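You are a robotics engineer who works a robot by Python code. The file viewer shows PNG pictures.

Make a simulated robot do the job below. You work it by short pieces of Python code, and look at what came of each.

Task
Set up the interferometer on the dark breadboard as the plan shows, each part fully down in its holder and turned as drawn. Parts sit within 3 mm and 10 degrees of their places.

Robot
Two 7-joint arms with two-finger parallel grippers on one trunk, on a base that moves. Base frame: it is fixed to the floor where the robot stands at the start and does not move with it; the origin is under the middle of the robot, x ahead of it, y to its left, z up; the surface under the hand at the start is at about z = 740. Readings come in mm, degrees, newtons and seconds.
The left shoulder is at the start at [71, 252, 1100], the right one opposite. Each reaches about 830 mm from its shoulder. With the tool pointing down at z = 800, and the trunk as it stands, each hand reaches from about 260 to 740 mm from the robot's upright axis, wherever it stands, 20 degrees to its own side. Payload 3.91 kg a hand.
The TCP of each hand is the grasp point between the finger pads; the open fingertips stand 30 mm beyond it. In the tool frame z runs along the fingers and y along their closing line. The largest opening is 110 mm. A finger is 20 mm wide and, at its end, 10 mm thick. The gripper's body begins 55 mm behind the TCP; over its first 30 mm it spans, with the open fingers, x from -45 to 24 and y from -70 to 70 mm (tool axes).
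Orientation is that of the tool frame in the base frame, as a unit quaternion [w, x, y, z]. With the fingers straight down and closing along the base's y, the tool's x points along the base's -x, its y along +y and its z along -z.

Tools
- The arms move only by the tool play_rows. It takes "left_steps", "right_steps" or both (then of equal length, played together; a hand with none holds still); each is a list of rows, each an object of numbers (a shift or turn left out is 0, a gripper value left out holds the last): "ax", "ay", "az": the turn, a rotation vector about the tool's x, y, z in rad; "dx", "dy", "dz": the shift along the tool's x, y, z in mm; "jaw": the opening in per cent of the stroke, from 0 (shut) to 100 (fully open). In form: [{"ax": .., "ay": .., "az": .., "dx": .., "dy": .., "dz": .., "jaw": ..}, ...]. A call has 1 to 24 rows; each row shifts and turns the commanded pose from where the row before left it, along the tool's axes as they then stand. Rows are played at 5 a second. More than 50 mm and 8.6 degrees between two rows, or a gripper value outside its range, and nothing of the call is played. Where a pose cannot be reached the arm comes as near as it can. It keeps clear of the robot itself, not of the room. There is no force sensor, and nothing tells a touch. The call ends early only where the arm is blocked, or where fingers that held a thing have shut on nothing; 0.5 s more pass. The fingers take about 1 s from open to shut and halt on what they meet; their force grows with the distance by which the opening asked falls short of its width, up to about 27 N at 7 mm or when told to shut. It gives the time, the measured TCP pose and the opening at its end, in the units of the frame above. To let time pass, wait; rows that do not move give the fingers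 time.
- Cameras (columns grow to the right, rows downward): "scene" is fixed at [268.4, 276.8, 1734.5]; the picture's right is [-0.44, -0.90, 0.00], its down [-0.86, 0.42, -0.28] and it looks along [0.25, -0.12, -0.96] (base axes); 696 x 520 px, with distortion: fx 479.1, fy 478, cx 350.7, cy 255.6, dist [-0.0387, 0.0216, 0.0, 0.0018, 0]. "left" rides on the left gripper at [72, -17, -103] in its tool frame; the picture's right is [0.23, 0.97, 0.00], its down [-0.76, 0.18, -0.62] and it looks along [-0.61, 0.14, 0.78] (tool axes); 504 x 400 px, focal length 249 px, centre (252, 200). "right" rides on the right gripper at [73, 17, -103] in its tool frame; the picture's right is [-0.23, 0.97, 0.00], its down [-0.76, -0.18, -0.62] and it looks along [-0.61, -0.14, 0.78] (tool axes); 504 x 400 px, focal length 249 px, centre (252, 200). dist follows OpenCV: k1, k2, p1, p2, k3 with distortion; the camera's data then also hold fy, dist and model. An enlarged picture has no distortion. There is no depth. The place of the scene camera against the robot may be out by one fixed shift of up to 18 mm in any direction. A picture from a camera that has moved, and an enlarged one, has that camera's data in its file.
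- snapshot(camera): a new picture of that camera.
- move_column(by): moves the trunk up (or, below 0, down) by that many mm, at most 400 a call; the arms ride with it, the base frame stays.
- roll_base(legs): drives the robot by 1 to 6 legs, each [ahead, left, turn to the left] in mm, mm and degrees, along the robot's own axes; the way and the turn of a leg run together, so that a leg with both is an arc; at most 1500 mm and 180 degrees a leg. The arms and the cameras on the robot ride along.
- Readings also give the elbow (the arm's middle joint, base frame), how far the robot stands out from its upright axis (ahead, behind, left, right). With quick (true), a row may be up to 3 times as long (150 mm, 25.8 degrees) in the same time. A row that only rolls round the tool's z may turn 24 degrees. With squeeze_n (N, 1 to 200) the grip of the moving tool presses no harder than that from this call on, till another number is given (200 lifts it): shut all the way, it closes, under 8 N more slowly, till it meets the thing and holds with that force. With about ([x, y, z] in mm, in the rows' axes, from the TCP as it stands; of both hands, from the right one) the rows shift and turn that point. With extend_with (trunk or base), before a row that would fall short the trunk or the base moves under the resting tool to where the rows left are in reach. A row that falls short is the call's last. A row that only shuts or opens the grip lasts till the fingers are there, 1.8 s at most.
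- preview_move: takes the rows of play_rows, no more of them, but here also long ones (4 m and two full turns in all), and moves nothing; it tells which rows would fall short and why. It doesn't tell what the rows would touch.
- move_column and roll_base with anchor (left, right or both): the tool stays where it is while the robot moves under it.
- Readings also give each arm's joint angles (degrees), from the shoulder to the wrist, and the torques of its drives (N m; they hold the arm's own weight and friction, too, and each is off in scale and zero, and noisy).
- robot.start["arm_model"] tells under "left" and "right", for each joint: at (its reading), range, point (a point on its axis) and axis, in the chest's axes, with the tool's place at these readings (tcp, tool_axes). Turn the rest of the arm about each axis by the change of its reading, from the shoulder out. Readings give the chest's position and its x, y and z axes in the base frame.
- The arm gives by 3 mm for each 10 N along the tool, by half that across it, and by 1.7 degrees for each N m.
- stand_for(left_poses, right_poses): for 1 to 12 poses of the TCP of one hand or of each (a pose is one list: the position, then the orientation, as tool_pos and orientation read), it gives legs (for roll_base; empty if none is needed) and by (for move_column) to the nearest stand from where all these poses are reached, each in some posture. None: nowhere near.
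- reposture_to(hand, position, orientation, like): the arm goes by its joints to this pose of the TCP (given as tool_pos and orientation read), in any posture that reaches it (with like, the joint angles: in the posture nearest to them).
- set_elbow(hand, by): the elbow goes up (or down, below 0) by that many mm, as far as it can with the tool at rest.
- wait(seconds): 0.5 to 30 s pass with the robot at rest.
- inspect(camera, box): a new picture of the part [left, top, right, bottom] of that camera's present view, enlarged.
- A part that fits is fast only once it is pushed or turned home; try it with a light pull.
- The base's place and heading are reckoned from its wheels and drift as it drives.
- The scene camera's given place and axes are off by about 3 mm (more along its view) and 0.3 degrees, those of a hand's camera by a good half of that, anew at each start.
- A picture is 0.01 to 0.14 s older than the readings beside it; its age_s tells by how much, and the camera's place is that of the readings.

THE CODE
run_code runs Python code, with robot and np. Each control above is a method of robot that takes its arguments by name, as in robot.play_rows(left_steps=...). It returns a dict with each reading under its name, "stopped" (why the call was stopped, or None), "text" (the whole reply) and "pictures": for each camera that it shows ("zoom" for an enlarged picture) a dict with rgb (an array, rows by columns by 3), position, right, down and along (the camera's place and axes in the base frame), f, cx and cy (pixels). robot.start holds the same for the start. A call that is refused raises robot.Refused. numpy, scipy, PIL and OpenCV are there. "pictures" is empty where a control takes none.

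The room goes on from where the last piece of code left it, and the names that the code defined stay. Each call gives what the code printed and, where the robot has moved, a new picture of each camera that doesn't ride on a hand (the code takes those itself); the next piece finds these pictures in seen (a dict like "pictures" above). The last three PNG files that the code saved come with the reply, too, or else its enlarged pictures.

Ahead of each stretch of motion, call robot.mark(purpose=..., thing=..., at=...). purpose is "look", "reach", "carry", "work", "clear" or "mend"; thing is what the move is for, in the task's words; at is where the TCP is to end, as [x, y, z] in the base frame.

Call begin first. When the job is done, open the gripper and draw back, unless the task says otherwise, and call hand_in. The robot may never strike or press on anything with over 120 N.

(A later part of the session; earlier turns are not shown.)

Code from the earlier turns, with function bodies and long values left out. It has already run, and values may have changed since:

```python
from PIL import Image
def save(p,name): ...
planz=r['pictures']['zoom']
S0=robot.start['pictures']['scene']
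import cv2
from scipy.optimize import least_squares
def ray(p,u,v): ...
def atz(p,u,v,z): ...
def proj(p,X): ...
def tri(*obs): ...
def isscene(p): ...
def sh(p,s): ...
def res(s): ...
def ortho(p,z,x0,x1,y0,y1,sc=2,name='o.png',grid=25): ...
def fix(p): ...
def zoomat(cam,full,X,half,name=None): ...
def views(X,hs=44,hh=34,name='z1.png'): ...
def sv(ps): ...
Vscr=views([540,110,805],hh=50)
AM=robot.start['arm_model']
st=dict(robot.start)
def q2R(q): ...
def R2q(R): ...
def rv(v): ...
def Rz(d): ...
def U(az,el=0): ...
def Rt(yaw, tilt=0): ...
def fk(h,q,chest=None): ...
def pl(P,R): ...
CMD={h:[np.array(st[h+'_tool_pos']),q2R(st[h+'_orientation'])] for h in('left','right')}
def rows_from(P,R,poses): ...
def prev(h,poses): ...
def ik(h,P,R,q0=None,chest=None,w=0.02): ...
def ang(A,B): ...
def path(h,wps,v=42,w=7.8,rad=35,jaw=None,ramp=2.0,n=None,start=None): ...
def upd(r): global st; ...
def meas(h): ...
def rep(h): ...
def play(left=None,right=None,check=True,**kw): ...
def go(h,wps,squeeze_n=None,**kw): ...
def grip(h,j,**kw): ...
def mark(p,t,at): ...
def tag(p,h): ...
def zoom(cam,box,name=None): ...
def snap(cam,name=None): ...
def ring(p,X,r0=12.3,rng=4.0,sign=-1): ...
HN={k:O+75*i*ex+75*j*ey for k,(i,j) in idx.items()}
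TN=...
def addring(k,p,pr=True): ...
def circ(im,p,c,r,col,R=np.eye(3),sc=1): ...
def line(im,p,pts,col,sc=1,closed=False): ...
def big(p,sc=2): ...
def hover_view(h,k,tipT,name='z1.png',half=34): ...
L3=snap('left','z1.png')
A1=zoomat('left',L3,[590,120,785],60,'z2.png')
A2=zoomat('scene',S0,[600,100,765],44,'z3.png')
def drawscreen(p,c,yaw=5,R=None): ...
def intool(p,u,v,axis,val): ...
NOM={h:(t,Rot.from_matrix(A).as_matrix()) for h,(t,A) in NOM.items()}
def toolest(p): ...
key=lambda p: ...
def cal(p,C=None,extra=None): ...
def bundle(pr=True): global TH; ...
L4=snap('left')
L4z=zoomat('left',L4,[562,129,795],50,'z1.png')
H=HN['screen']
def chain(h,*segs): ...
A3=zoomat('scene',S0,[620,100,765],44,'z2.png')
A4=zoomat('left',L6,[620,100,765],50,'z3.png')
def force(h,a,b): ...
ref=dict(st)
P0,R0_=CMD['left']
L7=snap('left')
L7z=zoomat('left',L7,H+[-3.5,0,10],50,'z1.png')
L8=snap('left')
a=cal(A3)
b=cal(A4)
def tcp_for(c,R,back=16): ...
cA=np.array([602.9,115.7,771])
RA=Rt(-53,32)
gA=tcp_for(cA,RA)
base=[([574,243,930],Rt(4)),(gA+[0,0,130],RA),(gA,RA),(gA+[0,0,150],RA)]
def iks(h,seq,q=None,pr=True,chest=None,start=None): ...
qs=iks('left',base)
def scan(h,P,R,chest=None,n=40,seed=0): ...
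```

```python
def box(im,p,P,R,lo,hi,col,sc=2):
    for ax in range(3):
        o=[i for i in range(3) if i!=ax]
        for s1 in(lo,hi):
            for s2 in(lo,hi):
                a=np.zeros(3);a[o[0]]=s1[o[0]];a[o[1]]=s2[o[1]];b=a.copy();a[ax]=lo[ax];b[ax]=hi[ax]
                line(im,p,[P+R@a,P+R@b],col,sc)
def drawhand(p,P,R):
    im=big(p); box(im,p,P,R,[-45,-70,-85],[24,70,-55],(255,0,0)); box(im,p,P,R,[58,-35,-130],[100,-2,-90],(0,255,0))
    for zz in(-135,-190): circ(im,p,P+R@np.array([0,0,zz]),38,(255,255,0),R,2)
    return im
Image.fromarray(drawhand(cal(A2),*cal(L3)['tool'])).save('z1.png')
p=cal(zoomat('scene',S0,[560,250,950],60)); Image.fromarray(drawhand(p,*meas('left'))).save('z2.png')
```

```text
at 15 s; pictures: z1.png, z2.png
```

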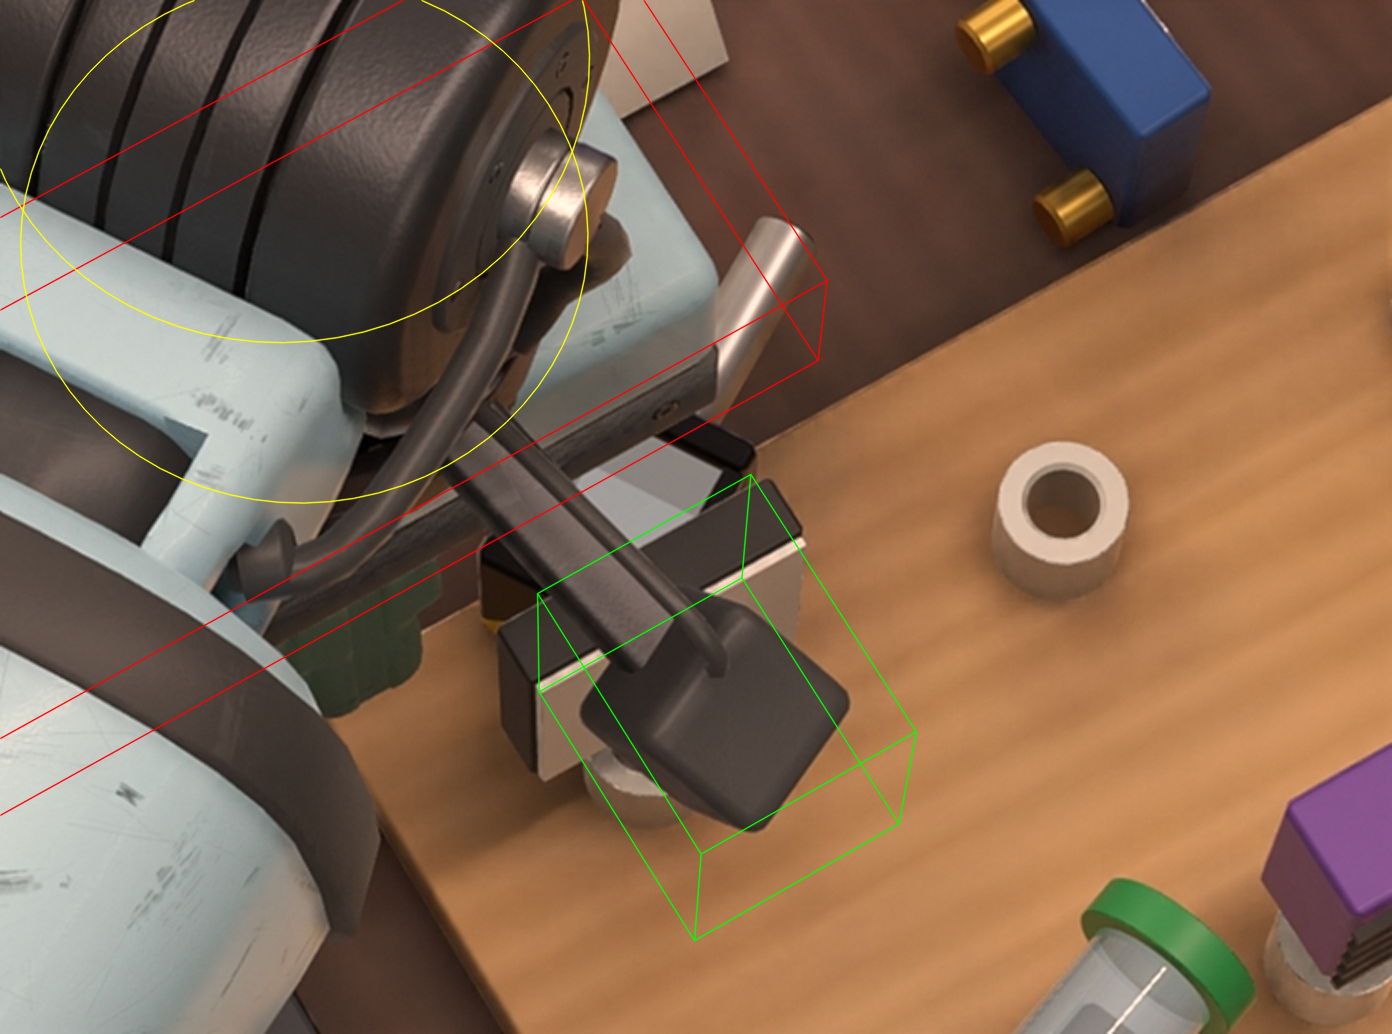

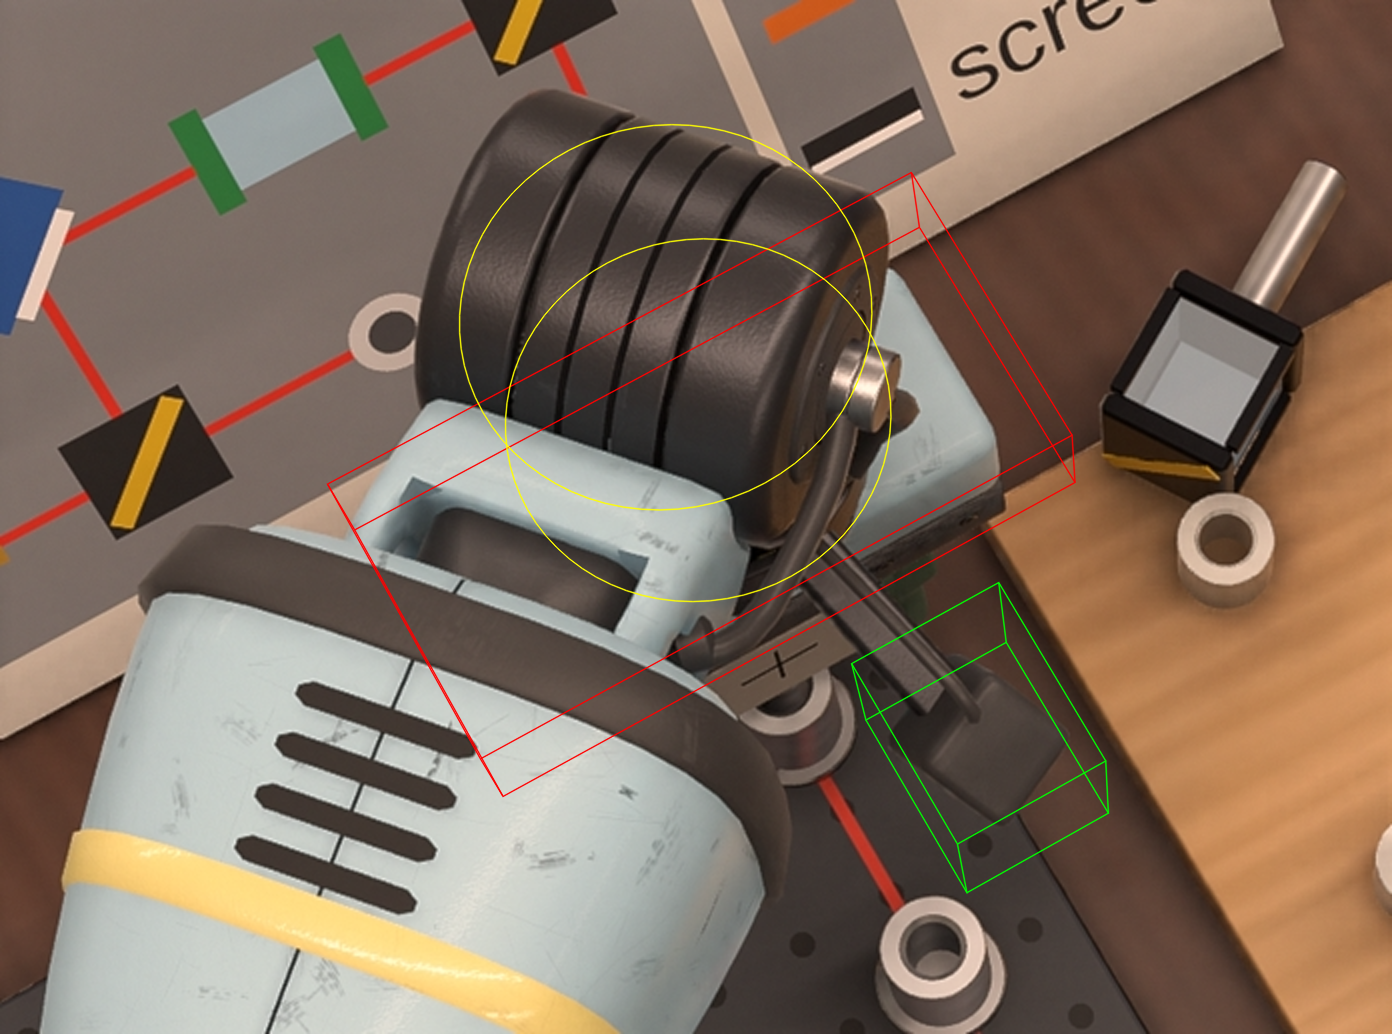

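```python
def surf(lo,hi,st_=6):
    g=[np.linspace(lo[i],hi[i],max(2,int((hi[i]-lo[i])/st_)+1)) for i in range(3)]
    X=np.stack(np.meshgrid(*g,indexing='ij'),-1).reshape(-1,3); return X[(np.isclose(X,lo)|np.isclose(X,hi)).any(1)]
def handpts(h,w):
    sg=1 if h=='left' else -1; D={}
    f=np.vstack([surf([-10,w/2,10],[10,w/2+10,30],4),surf([-11,w/2,-55],[11,w/2+15,10],5)]); D['finger']=np.vstack([f,f*[1,-1,1]])
    D['body']=surf([-45,-57,-92],[24,57,-55],8)
    D['cam']=np.vstack([surf([62,-35,-130],[100,-2,-90],8),surf([20,-20,-125],[70,0,-100],8)])*[1,sg,1]
    return D
OB={}
def obox(n,c,R,hs): OB[n]=('b',np.array(c,float),R,np.array(hs,float))
def ocyl(n,c,R,r,hh): OB[n]=('c',np.array(c,float),R,np.array([r,hh],float))
def sdf(o,X):
    L=(X-o[1])@o[2]
    if o[0]=='c': L=np.stack([np.hypot(L[:,0],L[:,1]),L[:,2]],-1)
    q=np.abs(L)-o[3]; return np.linalg.norm(np.maximum(q,0),axis=1)+np.minimum(q.max(1),0)
RB=Rz(TH); I3=np.eye(3); c0=cal(S0); cp=cal(planz)
obox('table',[870,220,720],RB,[610,330,20]); obox('table2',[480,-450,720],RB,[220,320,20])
obox('tray',[477.5,33,746],RB,[137,134,6]); obox('board',HN['M1']+RB@[112.5,112.5,-42],RB,[150,150,6])
for k in HN: ocyl('H'+k,HN[k]-[0,0,18],I3,12.5,18)
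TA=dict(TN); TA['FL']=2*TN['FM']-TN['FR']; TA['ML']=(TA['FL']+TN['NL'])/2; TA['MM']=(TN['NM']+TN['FM'])/2
for k in TA: ocyl('T'+k,TA[k]-[0,0,10],I3,12,10)
obox('purple',np.r_[TA['MM'][:2],819],RB,[19,19,19])
pBL,pBR=atz(cp,259,499,742),atz(cp,629,299,742)
zt=least_squares(lambda z:np.linalg.norm(atz(cp,69,250,z[0])-atz(cp,544,17,z[0]))-np.linalg.norm(pBL-pBR),[1000]).x[0]
pTL,pTR=atz(cp,69,250,zt),atz(cp,544,17,zt); print('plan',pBL,pBR,pTL,pTR)
e1=(pBL-pBR); e2=(pTL+pTR-pBL-pBR)/2; l1,l2=np.linalg.norm(e1),np.linalg.norm(e2); e1/=l1; e2-=e1*(e1@e2); e2/=np.linalg.norm(e2); e3=np.cross(e1,e2)
obox('plan',(pBL+pBR+pTL+pTR)/4+e3*2,np.stack([e1,e2,e3],1),[l1/2,l2/2,3])
bNL=atz(c0,485,218,740); bFL=atz(c0,434,153,740); print('box',bNL,bFL)
obox('box',bNL+RB@[100,-250,150],RB,[102,252,152]); obox('sign',bNL+RB@[10,-250,380],RB,[20,252,100])
obox('screen',np.r_[HN['screen'][:2],825.5],RB,[7.5,27,26.5])
a=cal(Vscr[0]); cc=(atz(a,454,455,821)+atz(a,531,364,821))/2; print('cell',cc,atz(a,454,455,821),atz(a,531,364,821))
obox('cell',cc,Rz(115),[27,17,17]); obox('lens',[427,-19,820],Rz(2),[6,23,23]); obox('BS',[435,-79,821],Rz(-27),[18,18,21]); obox('laser',[362,14,820],Rz(64),[32,14,14])
def chest(): return (np.array(st['chest position']),np.array(st['chest axes']).T)
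def clear(h,poses,skip=(),jaw=None,held=None,q=None,top=6,ch=None,ret=False):
    best={}; q=np.array(st[h+'_joint angles']) if q is None else q; w=st[h+'_gripper_width'] if jaw is None else jaw; em=0
    for n,p in enumerate(poses):
        P,R=np.array(p[0],float),p[1]
        if jaw is None and len(p)>2 and p[2]: w=p[2]
        G={k:(v@R.T+P,0) for k,v in handpts(h,w).items()}
        G['wrist']=(np.array([P-R[:,2]*s for s in(125,145,165,190)]),np.array([38,40,45,55]))
        q,e=ik(h,P,R,q,ch); em=max(em,e); J=fk(h,q,ch)[2]
        G['fore']=(np.array([J[5]+(J[4]-J[5])*s for s in(.35,.5,.75,1)]+[J[3]]),np.array([62,62,55,45,62]))
        G['upper']=(np.array([J[1]+(J[3]-J[1])*s for s in(.3,.5,.75)]),55)
        if held is not None: G['held']=(held@R.T+P,0)
        for g,(X,r) in G.items():
            for k,o in OB.items():
                if k in skip or (g,k) in skip: continue
                d=(sdf(o,X)-r).min()
                if d<best.get((g,k),(1e9,))[0]: best[(g,k)]=(d,n)
    out=sorted(best.items(),key=lambda x:x[1])[:top]
    if ret: return out,q,em
    print('clear:',[(g,k,round(d),n) for (g,k),(d,n) in out],'ikerr',round(em,1),'q',q); return q
cA=np.array([602.9,115.7,769.5]); RA=Rt(-52,35); gA=tcp_for(cA+[0,0,2],RA,18)
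P0,R0_=CMD['left']
pp=path('left',[(P0+[0,0,70],R0_,25),(gA+[5,5,110],Rt(-42,28),40),(gA+[0,0,55],RA)],jaw=56)
clear('left',pp[2:]+[(gA+[0,0,30],RA,50),(gA,RA,50)],top=10); print(len(pp),prev('left',pp+[(gA,RA)])['text'])
```

```text
plan [657.7 466.6 742. ] [690.8  50.5 742. ] [ 806.6  478.8 1003.5] [ 839.3   62.6 1003.5]
box [ 486.9 -144.4  740. ] [ 676.4 -119.4  740. ]
cell [468.5  93.2 821. ] [460.  112.2 821. ] [477.   74.2 821. ]
clear: [('finger', 'tray', 4, 12), ('finger', 'TFL', 7, 12), ('body', 'screen', 10, 12), ('cam', 'Hlens', 15, 12), ('wrist', 'screen', 16, 12), ('finger', 'table', 16, 12), ('finger', 'screen', 16, 0), ('finger', 'TFM', 32, 12), ('cam', 'screen', 35, 12), ('body', 'cell', 41, 12)] ikerr 0.1 q [ 111.8   37.5 -106.5   92.  -102.3   34.3 -172. ]
13 every row is in reach
at 15 s; pictures: scene
```

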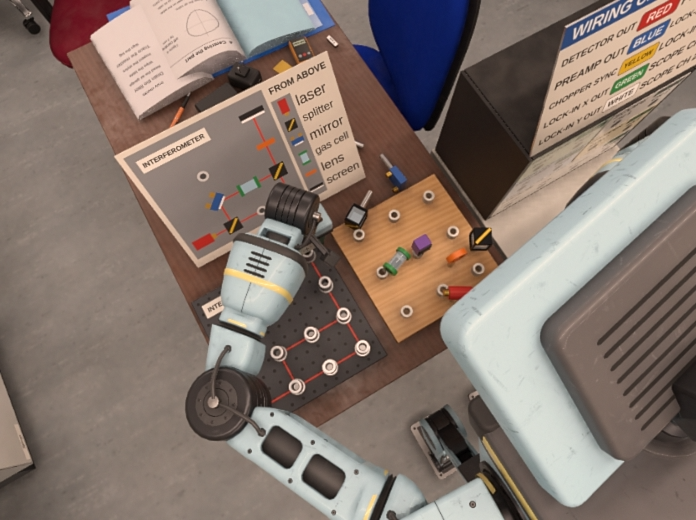

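```python
def wj(pp,j0,j1=None,k=0): return [(p[0],p[1],j0 if (j1 is None or i<k) else j1) for i,p in enumerate(pp)]
mark('clear','screen',P0+[0,0,70])
play(left=[(P0+[0,0,4.5],R0_,0),(P0+[0,0,4.5],R0_,68)],check=False)
mark('reach','splitter',gA)
pp=wj(path('left',[(P0+[0,0,75],R0_,22),(gA+[5,5,110],Rt(-42,28),40),(gA+[0,0,50],RA)]),68,52,5)
clear('left',pp)
play(left=pp)
L9=snap('left','z1.png'); A5=zoomat('left',L9,cA+[12,-16,0],55,'z2.png'); C1=zoomat('left',L9,[700,0,760],70,'z3.png')
```

```text
left t 15.5 pos [573.2 243.2 837.6] err [-0.3 -0.3  0.1] rot err [-0.   0.1 -0.1] jaw 68.1 
  q [105.9, 40.0, -81.9, 86.3, -100.4, 88.5, -129.9] tq [19.63, 1.08, 5.84, 0.51, 0.1, 0.0, -0.11] elbow [339.6, 445.0, 1039.4] chest [53.1, -1.0, 1111.3]  
clear: [('finger', 'screen', 7, 0), ('body', 'screen', 34, 12), ('finger', 'Hscreen', 36, 0), ('finger', 'TFL', 40, 12), ('cam', 'screen', 45, 12), ('body', 'cell', 54, 12)] ikerr 0.1 q [ 117.1   39.5 -105.2   95.9  -98.6   38.7 -172. ]
left t 18.8 pos [596.6 123.9 837.1] err [0.1 0.1 0.9] rot err [ 0.  -0.1  0.1] jaw 51.4 
  q [113.9, 40.1, -100.6, 96.0, -100.6, 41.4, -172.3] tq [18.2, 0.91, 6.68, -0.25, 0.01, -0.51, -0.13] elbow [342.2, 441.0, 1065.2] chest [53.2, -0.9, 1111.1]
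at 19 s; pictures: scene, z1.png, z2.png, z3.png
```

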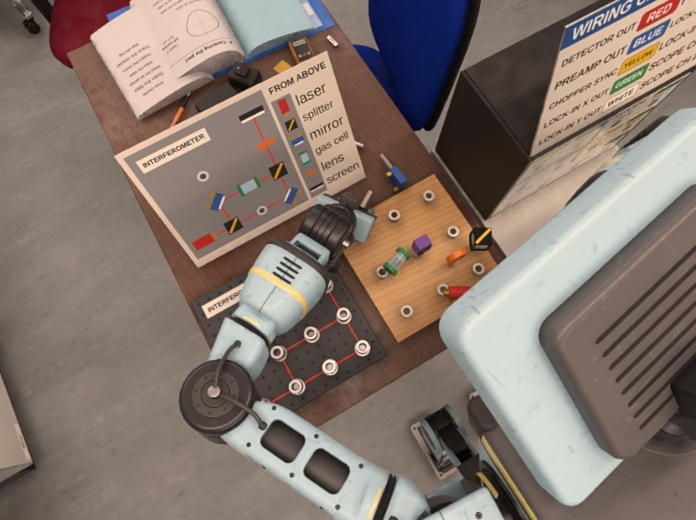

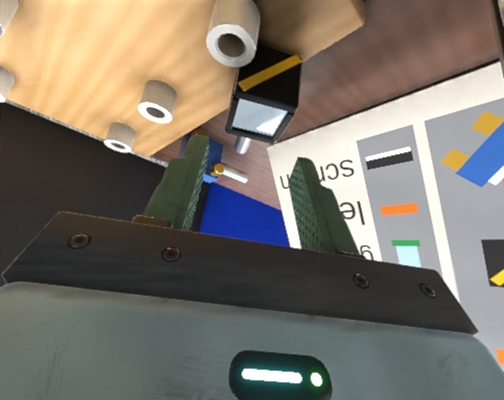

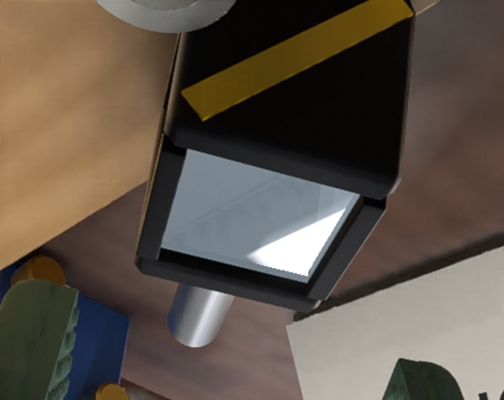

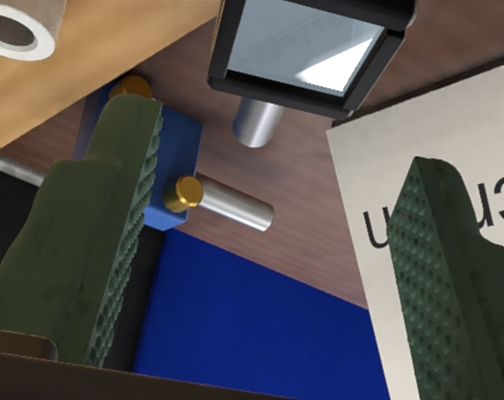

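```python
def cylsil(p,P,R,r,zs):
    a=R[:,2]; v=p['position']-P; v=v-a*(v@a); d=np.linalg.norm(v); v/=d; w=np.cross(a,v); c=r/d; s=np.sqrt(1-c*c)
    return [np.array([P+a*z+r*(c*v+sg*s*w) for z in zs]) for sg in(1,-1)],v,w
PL=69.0; PR=6.3
MODEL={'BS':[([-17.5,-17.5,-20.5],[17.5,17.5,20.5])],'mirror':[([-8,-21,-21],[8,21,21])],'none':[]}
def drawpart(p,P,R,m,name=None,gam=0.7):
    im=np.clip(255*(big(p)/255.)**gam,0,255).astype(np.uint8)
    for e in MODEL[m]:
        if e[0]=='x':
            circ(im,p,P+R@[e[1],0,0],e[2],(255,0,0) if m=='cell' else (0,255,255),R[:,[1,2,0]],2)
        else: box(im,p,P,R,e[0],e[1],(255,0,0))
    for L in cylsil(p,P,R,PR,[-20,-PL])[0]: line(im,p,L,(0,255,0),2)
    circ(im,p,P-R[:,2]*PL,PR,(0,255,0),R,2)
    if name: Image.fromarray(im).save(name)
    return im
def lying(az,roll=0,el=0):
    # part X up when roll=0; post points to azimuth az
    return Rz(az)@rv([0,-np.radians(90+el),0])@Rz(roll)
RpA=lying(-53); print(RpA)
ims=[drawpart(cal(p),cA,RpA,'BS','z%d.png'%(i+1)) for i,p in enumerate([A5,A4,A3])]
Image.fromarray(ims[2][250:850,450:950]).resize((1000,1200)).save('z3.png')
```

```text
[[ 0.   0.8 -0.6]
 [-0.   0.6  0.8]
 [ 1.   0.   0. ]]
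at 19 s; pictures: z1.png, z2.png, z3.png
```

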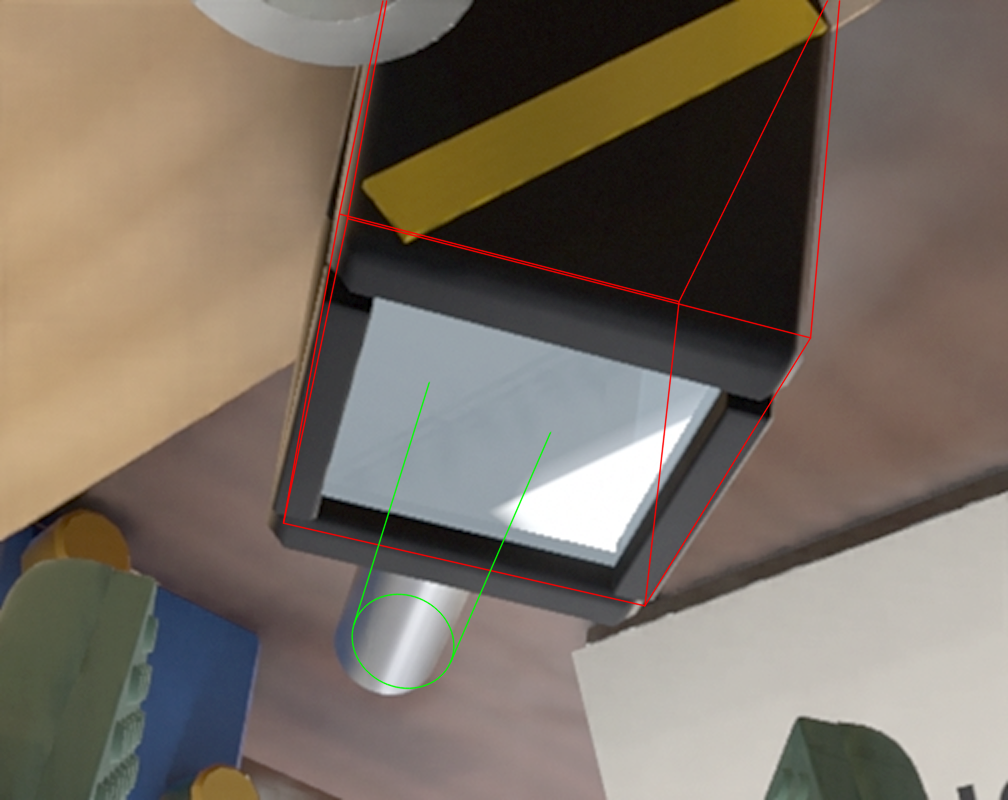

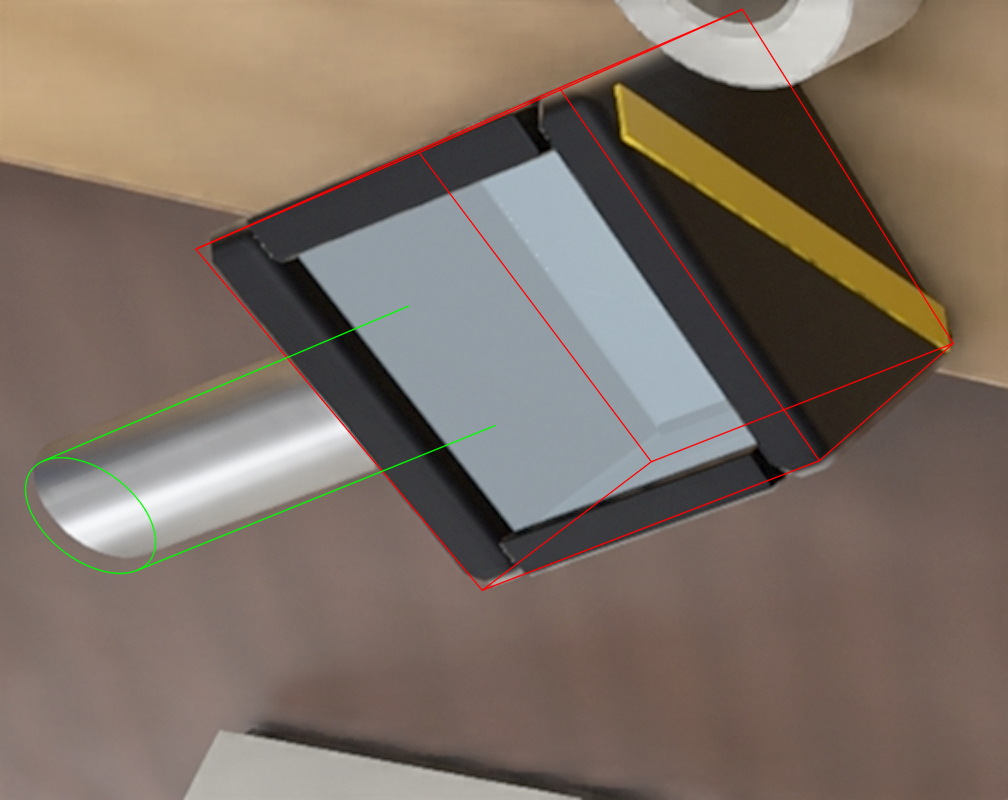

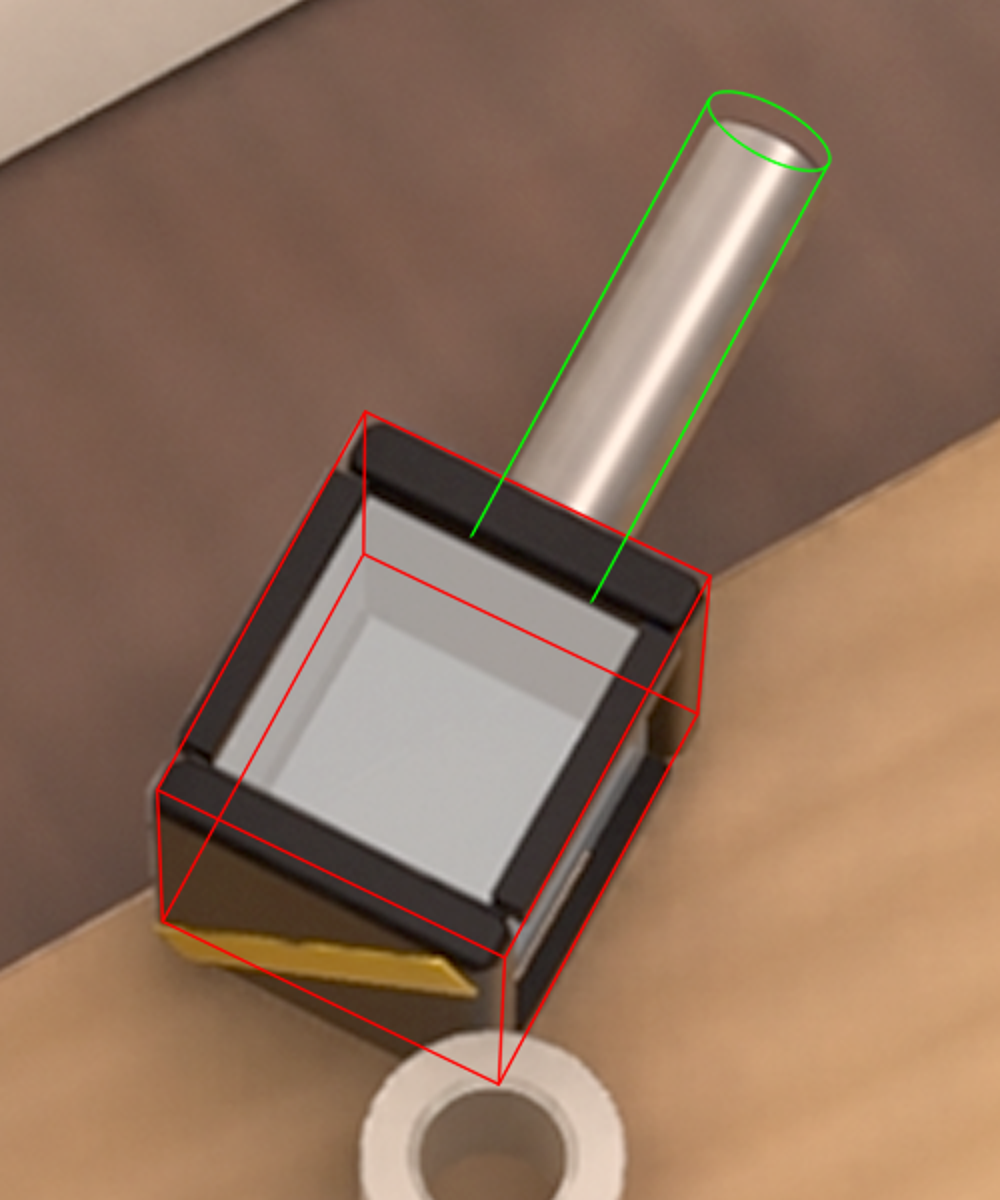

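```python
PL=68.; MODEL['BS']=[([-18,-18,-20],[18,18,20])]
cA=np.array([601.9,115.5,770.2]); RpA=lying(-53.4); RA=Rt(-53,35); gA=tcp_for(cA+[0,0,1],RA,18)
pp=wj(path('left',[(gA,RA)],v=16),50); clear('left',pp)
mark('reach','splitter',gA)
play(left=pp); grip('left',0)
L10=snap('left','z1.png'); A6=zoomat('left',L10,cA+[0,0,0],70); drawpart(cal(A6),cA,RpA,'BS','z2.png')
def rel(T,P,R): return T[1].T@(P-T[0]),T[1].T@R
def place(G,P,R):
    Rr=R@G[1].T; return np.array(P)-Rr@G[0],Rr
def heldpts(G,m):
    X=np.vstack([surf(e[0],e[1]) for e in MODEL[m] if e[0]!='x']+[surf([-6,-6,-PL],[6,6,-20])]); return X@G[1].T+G[0]
GA=rel(cal(L10)['tool'],cA,RpA); print(GA)
ZS=824.6
T=place(GA,np.r_[HN['BS1'][:2],ZS],Rz(TH)); print(T, ang(T[1],Rt(TH,-55)))
up=[(gA+[0,0,d],RA,0) for d in(3,10)]
pp=up+wj(path('left',[(gA+[0,0,95],RA,45),([480,270,930],Rt(-18,-20),100),(T[0]+[0,0,75],T[1],25),(T[0]+[0,0,40],T[1])],start=[up[-1][0],RA],v=35,w=7.5),0)
clear('left',pp+[T],jaw=36,held=heldpts(GA,'BS'),top=12); print(len(pp),prev('left',pp[::2]+[T])['text'])
```

```text
clear: [('finger', 'tray', 4, 5), ('finger', 'TFL', 6, 5), ('body', 'screen', 10, 4), ('cam', 'Hlens', 15, 5), ('wrist', 'screen', 15, 5), ('finger', 'table', 16, 5)] ikerr 0.0 q [ 120.4   34.9 -119.3   92.   -95.7   26.3 -172. ]
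left t 20.4 pos [595.8 123.6 785.1] err [ 0.1 -0.1 -0.8] rot err [-0.1 -0.1  0. ] jaw 51.4 
  q [117.8, 35.9, -115.2, 92.0, -97.7, 28.8, -172.2] tq [19.42, 0.18, 5.5, -0.56, 0.04, -0.57, -0.04] elbow [355.1, 425.5, 1077.1] chest [53.4, 0.3, 1110.9]  
left t 21.3 pos [595.9 123.7 785.2] err [ 0.2 -0.  -0.7] rot err [-0.2 -0.1  0.2] jaw 35.7 
  q [117.7, 36.0, -115.1, 92.0, -97.7, 28.8, -172.2] tq [19.22, 0.69, 5.97, -0.51, -0.03, -0.63, -0.07] elbow [354.6, 426.2, 1076.6] chest [53.5, 0.3, 1110.9]  
(array([ 0.6,  0.1, 18.7]), array([[-0.6, -0. ,  0.8],
       [-0. ,  1. ,  0. ],
       [-0.8,  0. , -0.6]]))
(array([353.3, 376.7, 834.9]), array([[-0.6, -0.1, -0.8],
       [-0.1,  1. , -0.1],
       [ 0.8,  0. , -0.6]])) 0.5871925635888692
clear: [('held', 'HBS1', -7, 22), ('held', 'TFL', 1, 0), ('held', 'tray', 3, 0), ('held', 'board', 5, 22), ('finger', 'tray', 7, 0), ('finger', 'TFL', 8, 0), ('body', 'screen', 10, 0), ('held', 'screen', 14, 11), ('held', 'table', 15, 0), ('wrist', 'screen', 17, 0), ('cam', 'Hlens', 18, 0), ('finger', 'table', 19, 0)] ikerr 1.2 q [ 134.8   50.8 -141.6   93.2  -49.5   97.1 -150.5]
22 left hand would fall short: row 3 (row 3: joint 7 at its end (1 is at the shoulder); short by 6.0 mm and 0.0 degrees; another posture of the arm reaches the last pose; with extend_with the robot looks for a place from which the rows are in reach)
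at 21 s; pictures: scene, z1.png, z2.png
```

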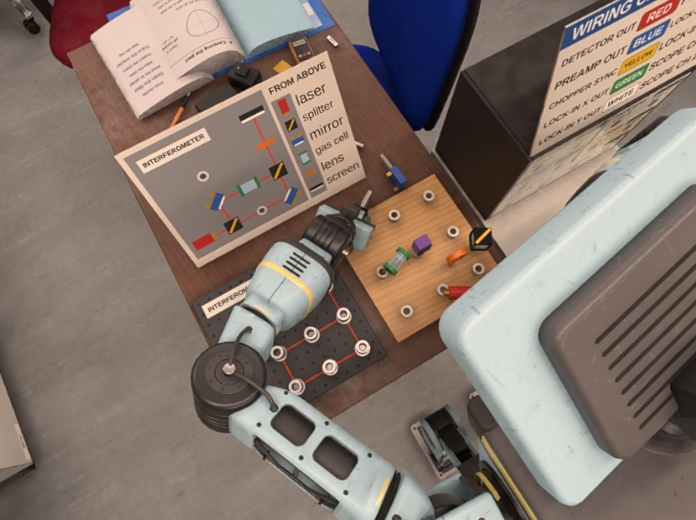

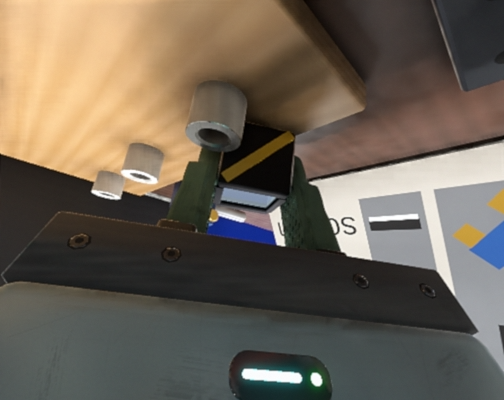

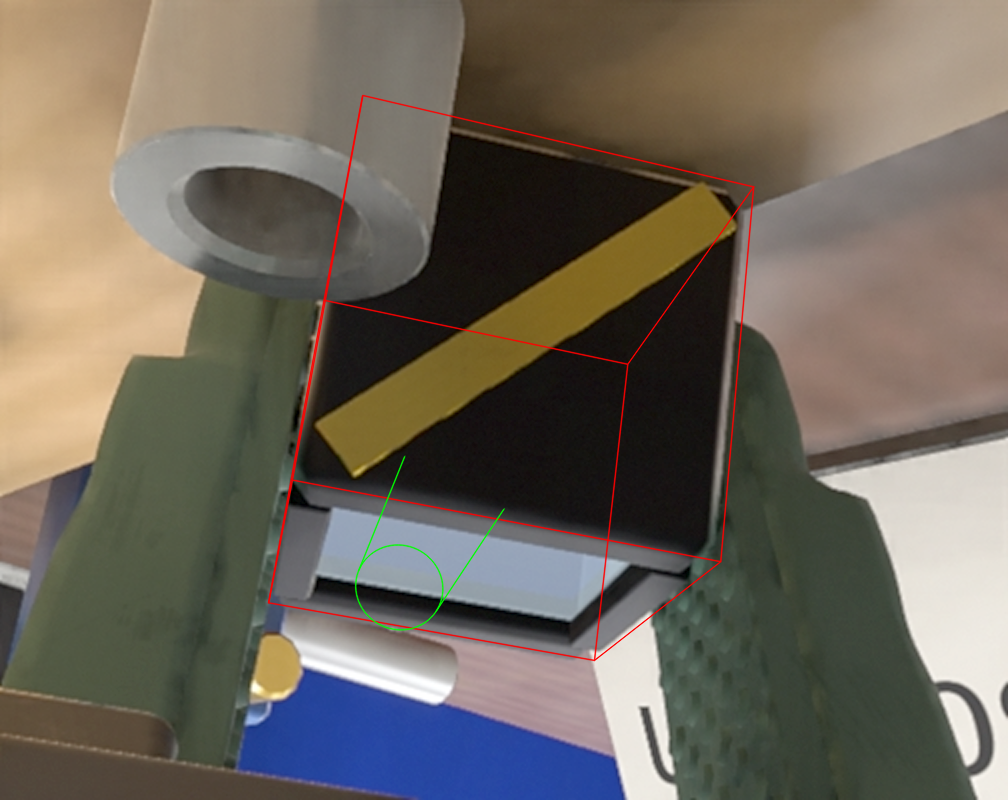

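```python
def vcam(h,P,R):
    t,A=NOM[h]; r,d,a=(R@A).T; return dict(position=np.array(P)+R@t,right=r,down=d,along=a,f=249.3,cx=252,cy=200)
for P,R in [([320,-230,900],Rt(70,50)),([310,-220,930],Rt(65,45)),([300,-220,900],Rt(70,45)),([320,-240,950],Rt(70,45))]:
    pr=path('right',[(P,R)]); print(P,len(pr),prev('right',pr)['text']); q=clear('right',pr,top=4); print(fk('right',q)[2][[3,5]],[proj(vcam('right',P,R),HN[k]) for k in('M1','BS1','M2','lens')])
up=[(gA+[0,0,d],RA,0) for d in(3,10)]
pp=up+wj(path('left',[(gA+[0,0,100],Rt(-46,31),45),([490,260,940],Rt(-15,-20),100),(T[0]+[0,0,75],T[1],25),(T[0]+[0,0,40],T[1])],start=[up[-1][0],RA],v=35,w=7.5),0)
clear('left',pp+[T],jaw=36,held=heldpts(GA,'BS'),top=14); print(len(pp),prev('left',pp+[T])['text'])
```

```text
[320, -230, 900] 13 right hand would fall short: row 4, 5, 6, 7, 8, 9, 10, 11, 12, 13 (row 4: joint 4 at its end (1 is at the shoulder); short by 17.0 mm and 7.0 degrees; the last pose is in reach with the trunk moved by 50.0 mm; with extend_with the robot looks for a place from which the rows are in reach)
clear: [('fore', 'sign', 37, 0), ('fore', 'box', 45, 0), ('finger', 'box', 100, 12), ('finger', 'laser', 121, 3)] ikerr 53.8 q [ 159.1   99.3 -147.   144.   100.8  -39.9  -37. ]
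[[  57.5 -582.8 1057.5]
 [ 280.5 -373.  1018.3]] [array([329.1, 138.9]), array([344.4, 146.8]), array([317.5, 154.2]), array([270. , 156.8])]
[310, -220, 930] 12 right hand would fall short: row 4, 5, 6, 7, 8, 9, 10, 11, 12 (row 4: joint 4 at its end (1 is at the shoulder); short by 16.0 mm and 7.0 degrees; the last pose is in reach with the trunk moved by 100.0 mm; with extend_with the robot looks for a place from which the rows are in reach)
clear: [('fore', 'sign', 37, 0), ('fore', 'box', 45, 0), ('finger', 'box', 110, 11), ('upper', 'sign', 122, 0)] ikerr 58.5 q [ 167.4   94.9 -147.   144.   103.9  -46.   -26.8]
[[  81.4 -584.7 1075.3]
 [ 296.5 -364.1 1056.5]] [array([341.8, 138.9]), array([361. , 149.7]), array([333.4, 158.4]), array([283. , 159.9])]
[300, -220, 900] 13 right hand would fall short: row 4, 5, 6, 7, 8, 9, 10, 11, 12, 13 (row 4: joint 4 at its end (1 is at the shoulder); short by 17.0 mm and 8.0 degrees; the last pose is in reach with the trunk moved by 100.0 mm; with extend_with the robot looks for a place from which the rows are in reach)
clear: [('fore', 'sign', 37, 0), ('fore', 'box', 45, 0), ('finger', 'box', 119, 12), ('finger', 'laser', 122, 3)] ikerr 58.8 q [ 159.    95.1 -147.   144.   101.9  -41.9  -34.9]
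[[  76.4 -584.6 1073.1]
 [ 287.1 -364.6 1023.4]] [array([321.8, 158.5]), array([339.1, 166.9]), array([313. , 174.1]), array([264.7, 175.8])]
[320, -240, 950] 13 right hand would fall short: row 4, 5, 6, 7, 8, 9, 10, 11, 12, 13 (row 4: joint 4 at its end (1 is at the shoulder); short by 15.0 mm and 7.0 degrees; the last pose is in reach with the trunk moved by 100.0 mm; with extend_with the robot looks for a place from which the rows are in reach)
clear: [('fore', 'sign', 37, 0), ('fore', 'box', 45, 0), ('finger', 'box', 101, 12), ('finger', 'sign', 113, 12)] ikerr 47.9 q [ 170.    99.5 -141.4  144.   107.5  -54.9  -30. ]
[[  65.6 -583.  1058. ]
 [ 293.6 -376.4 1082. ]] [array([328.2, 136.6]), array([344.1, 148.8]), array([318.2, 156.8]), array([271.6, 156.2])]
clear: [('held', 'HBS1', -7, 21), ('held', 'TFL', 1, 2), ('held', 'tray', 3, 0), ('held', 'board', 5, 21), ('finger', 'tray', 7, 0), ('finger', 'TFL', 8, 0), ('body', 'screen', 10, 0), ('held', 'table', 15, 0), ('held', 'screen', 17, 11), ('wrist', 'screen', 17, 0), ('cam', 'Hlens', 18, 0), ('finger', 'table', 19, 0), ('finger', 'HBS1', 22, 21), ('finger', 'screen', 28, 8)] ikerr 0.0 q [ 131.4   53.2 -135.7   93.2  -52.1   99.7 -148.3]
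21 every row is in reach
at 21 s; pictures: scene
```

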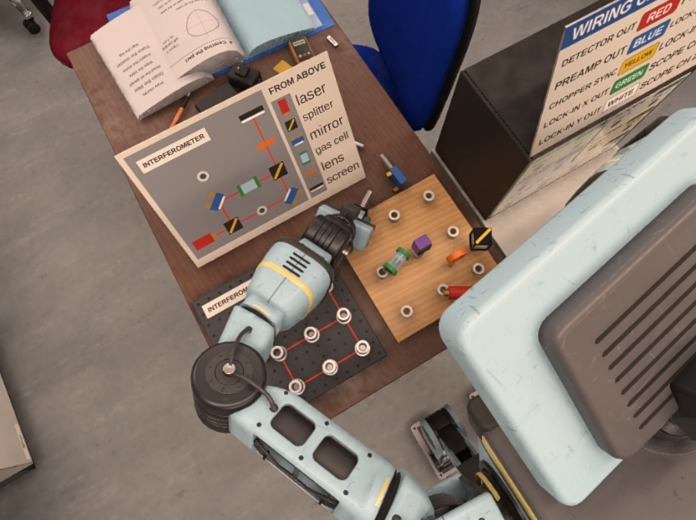

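```python
def byw(W,R): return (np.array(W,float)+190*R[:,2],R)
for Wm,W,R in [([365,-190,1100],[330,-320,1010],Rt(70,45)),([365,-190,1100],[320,-340,1000],Rt(70,40)),([360,-190,1090],[315,-320,990],Rt(65,45))]:
    pr=path('right',[byw(Wm,Rt(30,20))+(100,),byw(W,R)],n=21); print(pr[-1][0],len(pr),prev('right',pr)['text']); q=clear('right',pr,top=5); print(fk('right',q)[2][[3,5]],[proj(vcam('right',*pr[-1][:2]),HN[k]) for k in('M1','BS1','M2','lens')])
```

```text
[ 376.  -193.8  875.6] 21 every row is in reach
clear: [('finger', 'box', 24, 12), ('body', 'box', 34, 11), ('fore', 'sign', 37, 0), ('body', 'sign', 38, 10), ('fore', 'box', 45, 0)] ikerr 0.0 q [ 76.2  77.2 -63.9 138.7  82.4 -41.8 -15.1]
[[ 152.3 -570.3 1041.9]
 [ 330.  -319.9 1010. ]] [array([359.1, 157.2]), array([370.6, 166.7]), array([340.1, 174.5]), array([290.6, 176.5])]
[ 361.8 -225.2  854.5] 21 every row is in reach
clear: [('finger', 'box', 31, 12), ('fore', 'sign', 37, 0), ('body', 'box', 38, 11), ('body', 'sign', 42, 9), ('fore', 'box', 45, 0)] ikerr 0.0 q [ 75.3  82.  -66.4 138.7  83.2 -42.4 -19.3]
[[ 131.7 -577.5 1058.2]
 [ 320.  -339.9 1000. ]] [array([359. , 188.8]), array([371.1, 196.2]), array([342. , 202.9]), array([294.5, 205.1])]
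[ 371.8 -198.2  855.6] 21 every row is in reach
clear: [('finger', 'box', 30, 13), ('fore', 'sign', 37, 0), ('body', 'box', 40, 11), ('fore', 'box', 45, 0), ('body', 'sign', 46, 9)] ikerr 0.0 q [ 75.5  78.5 -68.8 139.9  71.8 -37.3  -6. ]
[[ 145.5 -572.3 1043.5]
 [ 315.  -319.9  990. ]] [array([379.6, 162.5]), array([393.3, 169.7]), array([360.7, 177.8]), array([308.4, 182. ])]
at 21 s; pictures: scene
```

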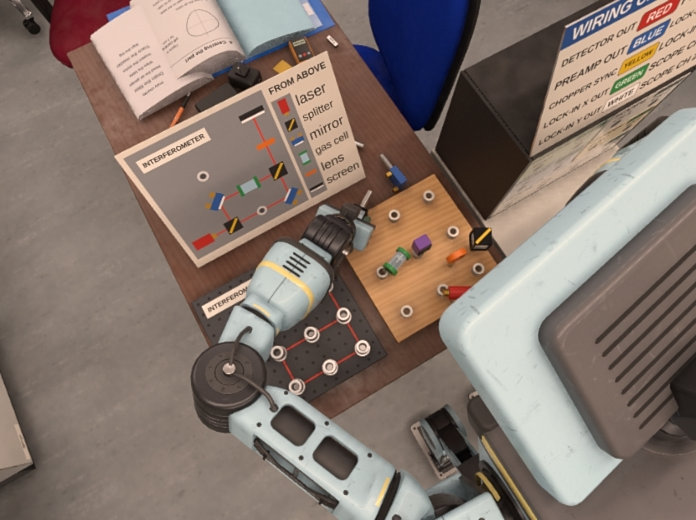

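```python
u=U(-53)
up=[(gA+[0,0,d]+u*e,RA,0) for d,e in((3,1),(11,4))]
pp=up+wj(path('left',[(gA+[0,0,110]+u*10,Rt(-46,31),45),([490,255,950],Rt(-15,-20),100),(T[0]+[0,0,75],T[1],25),(T[0]+[0,0,41],T[1])],start=[up[-1][0],RA],v=35,w=7.5),0)
pr=path('right',[byw([360,-190,1095],Rt(38,14))+(100,),byw([320,-345,1000],Rt(85,42))],n=len(pp))
o1=clear('left',pp,jaw=36,held=heldpts(GA,'BS'),top=10); o2,q,e=clear('right',pr,top=5,ret=True); print(o2,e,len(pp),[proj(vcam('right',*pr[-1][:2]),HN[k]) for k in('M1','BS1','M2','lens')])
assert o2[0][1][0]>25
mark('carry','splitter',T[0])
play(left=pp,right=pr)
Pp,Rp=meas('left'); Pq,Rq=Pp+Rp@GA[0],Rp@GA[1]
L11=snap('left'); R1=snap('right','z3.png'); B1=zoomat('left',L11,Pq-[0,0,10],70); B2=zoomat('right',R1,Pq-[0,0,35],34)
drawpart(cal(B1),Pq,Rq,'BS','z1.png'); drawpart(cal(B2),Pq,Rq,'BS','z2.png');
```

```text
clear: [('held', 'TFL', 2, 0), ('held', 'tray', 3, 0), ('finger', 'tray', 7, 0), ('finger', 'TFL', 8, 0), ('held', 'HBS1', 10, 20), ('body', 'screen', 11, 0), ('held', 'table', 15, 0), ('wrist', 'screen', 17, 0), ('cam', 'Hlens', 18, 0), ('finger', 'table', 19, 0)] ikerr 0.0 q [ 138.1   54.7 -137.1   96.3  -49.8  103.3 -146.4]
[(('fore', 'sign'), (np.float64(36.851672292590905), 0)), (('fore', 'box'), (np.float64(44.86126070697243), 0)), (('body', 'box'), (np.float64(52.32734411314914), 9)), (('finger', 'box'), (np.float64(52.62253816637775), 11)), (('body', 'sign'), (np.float64(53.03520057253248), 8))] 0.004274695990247141 21 [array([288.8, 194.5]), array([298.7, 201.7]), array([273.5, 206.8]), array([229.4, 207.2])]
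left t 25.9 pos [353.6 376.9 875.3] err [ 0.3  0.2 -0.6] rot err [-0.1 -0.1  0.2] jaw 35.7 
  q [133.6, 56.9, -130.4, 96.0, -52.2, 105.9, -144.3] tq [15.87, -2.42, 4.89, -1.13, 0.52, 0.7, -0.08] elbow [272.0, 519.5, 1131.7] chest [53.1, 0.4, 1113.6]  
right t 25.9 pos [ 330.3 -219.2  859.5] err [-0.8 -0.9  0.7] rot err [ 0.  -0.2 -0.2] jaw 109.9 
  q [85.2, 83.5, -77.5, 138.4, 98.5, -43.5, -42.7] tq [7.68, 6.37, 7.09, 2.59, 0.11, 0.27, 0.14] elbow [130.6, -580.9, 1069.1] chest [53.1, 0.4, 1113.6]
at 26 s; pictures: scene, z3.png, z1.png, z2.png
```

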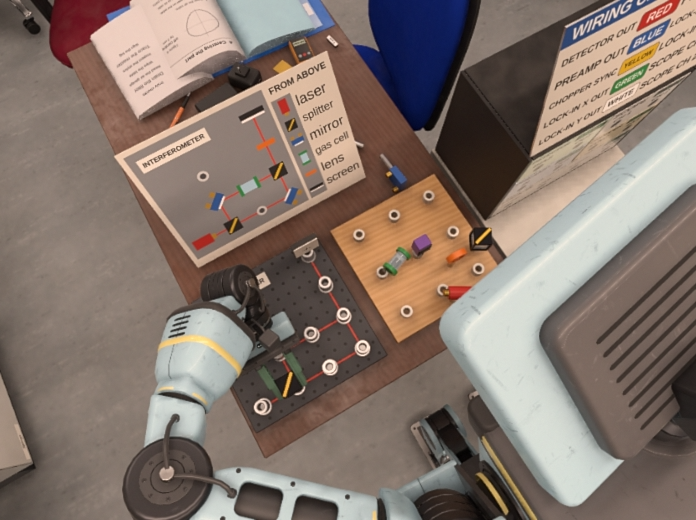

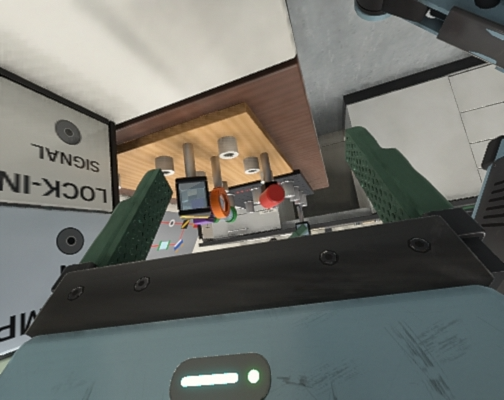

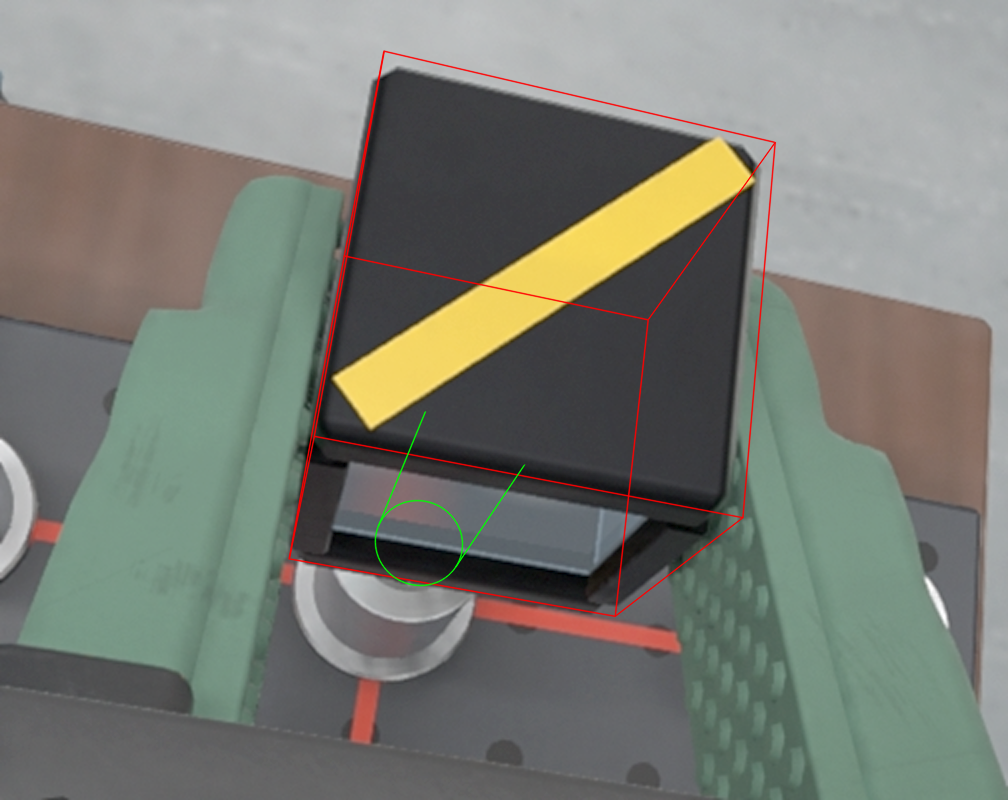

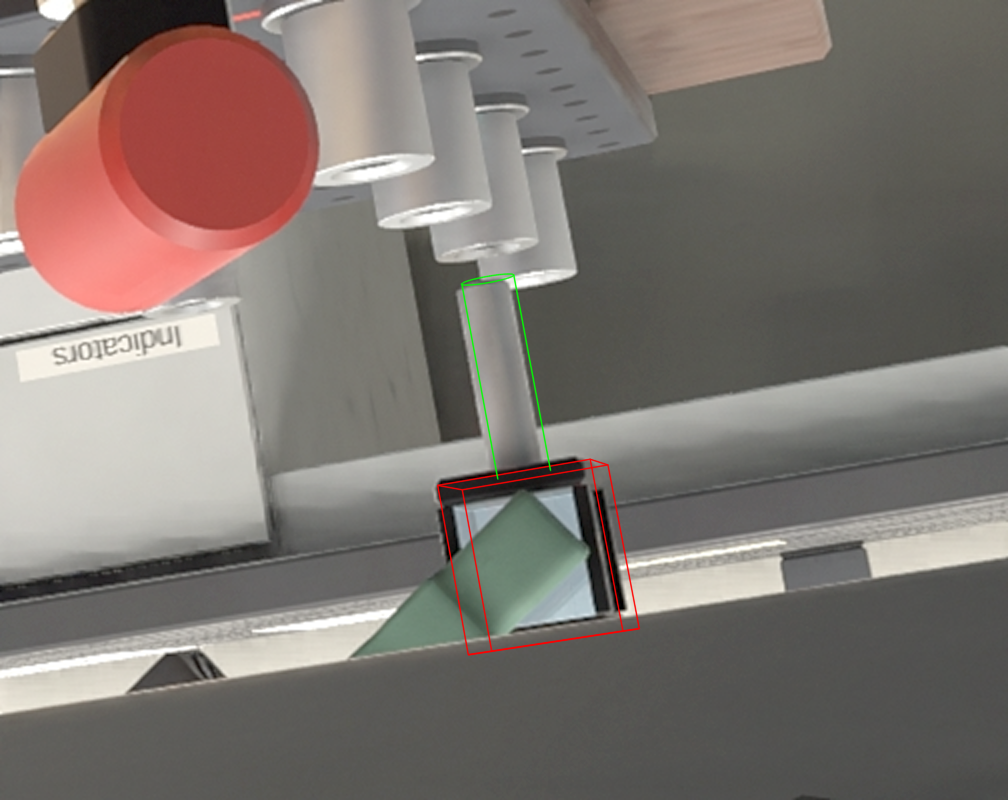

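```python
def onplane(p,u,v,X,n=None):
    o,d=ray(p,u,v); X=np.array(X,float)
    if n is None: n=X-o; n[2]=0
    return o+d*((X-o)@n)/(d@n)
H=HN['BS1']; z=cal(B2)
def sideview(p,X,name,hw=30,z0=745,z1=865,sc=8):
    X=np.array(X,float); n=X-p['position']; n[2]=0; n/=np.linalg.norm(n); r=np.array([n[1],-n[0],0])
    S,Z=np.meshgrid(np.arange(-hw*sc,hw*sc)/sc,z1-np.arange(0,(z1-z0)*sc)/sc); Pn=np.r_[X[:2],0]+S[...,None]*r+Z[...,None]*np.array([0,0,1.])
    uv=proj(p,Pn).astype(np.float32); im=cv2.remap(p['rgb'],uv[...,0],uv[...,1],cv2.INTER_CUBIC); ov=im.copy()
    for s in(-12.5,-6.3,0,6.3,12.5): c=int(round((s+hw)*sc)); cv2.line(ov,(c,0),(c,9999),(0,255,0) if abs(s)<10 else (255,0,0),1)
    for zz in range(750,z1,10): rr=int((z1-zz)*sc); cv2.line(ov,(0,rr),(40,rr),(255,255,0),1); cv2.putText(ov,str(zz),(0,rr),0,.45,(255,255,0),1)
    im=cv2.addWeighted(im,.5,ov,.5,0); print('right of picture =',np.round(r,2).tolist(),'centre col',hw*sc,'px/mm',sc)
    if name: Image.fromarray(im).save(name)
    return im
sideview(z,H,'z1.png')
p=cal(zoomat('scene',S0,Pq,44)); im=drawpart(p,Pq,Rq,'BS')
for k in('BS1','laser','sp1'): circ(im,p,HN[k],12.5,(0,255,255),sc=2)
Image.fromarray(im).save('z2.png')
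p=cal(B1); im=drawpart(p,Pq,Rq,'BS'); circ(im,p,H,12.5,(0,255,255),sc=2);circ(im,p,H,6.4,(0,255,255),sc=2); Image.fromarray(im).save('z3.png')
```

```text
right of picture = [1.0, -0.05, 0.0] centre col 240 px/mm 8
at 26 s; pictures: z1.png, z2.png, z3.png
```

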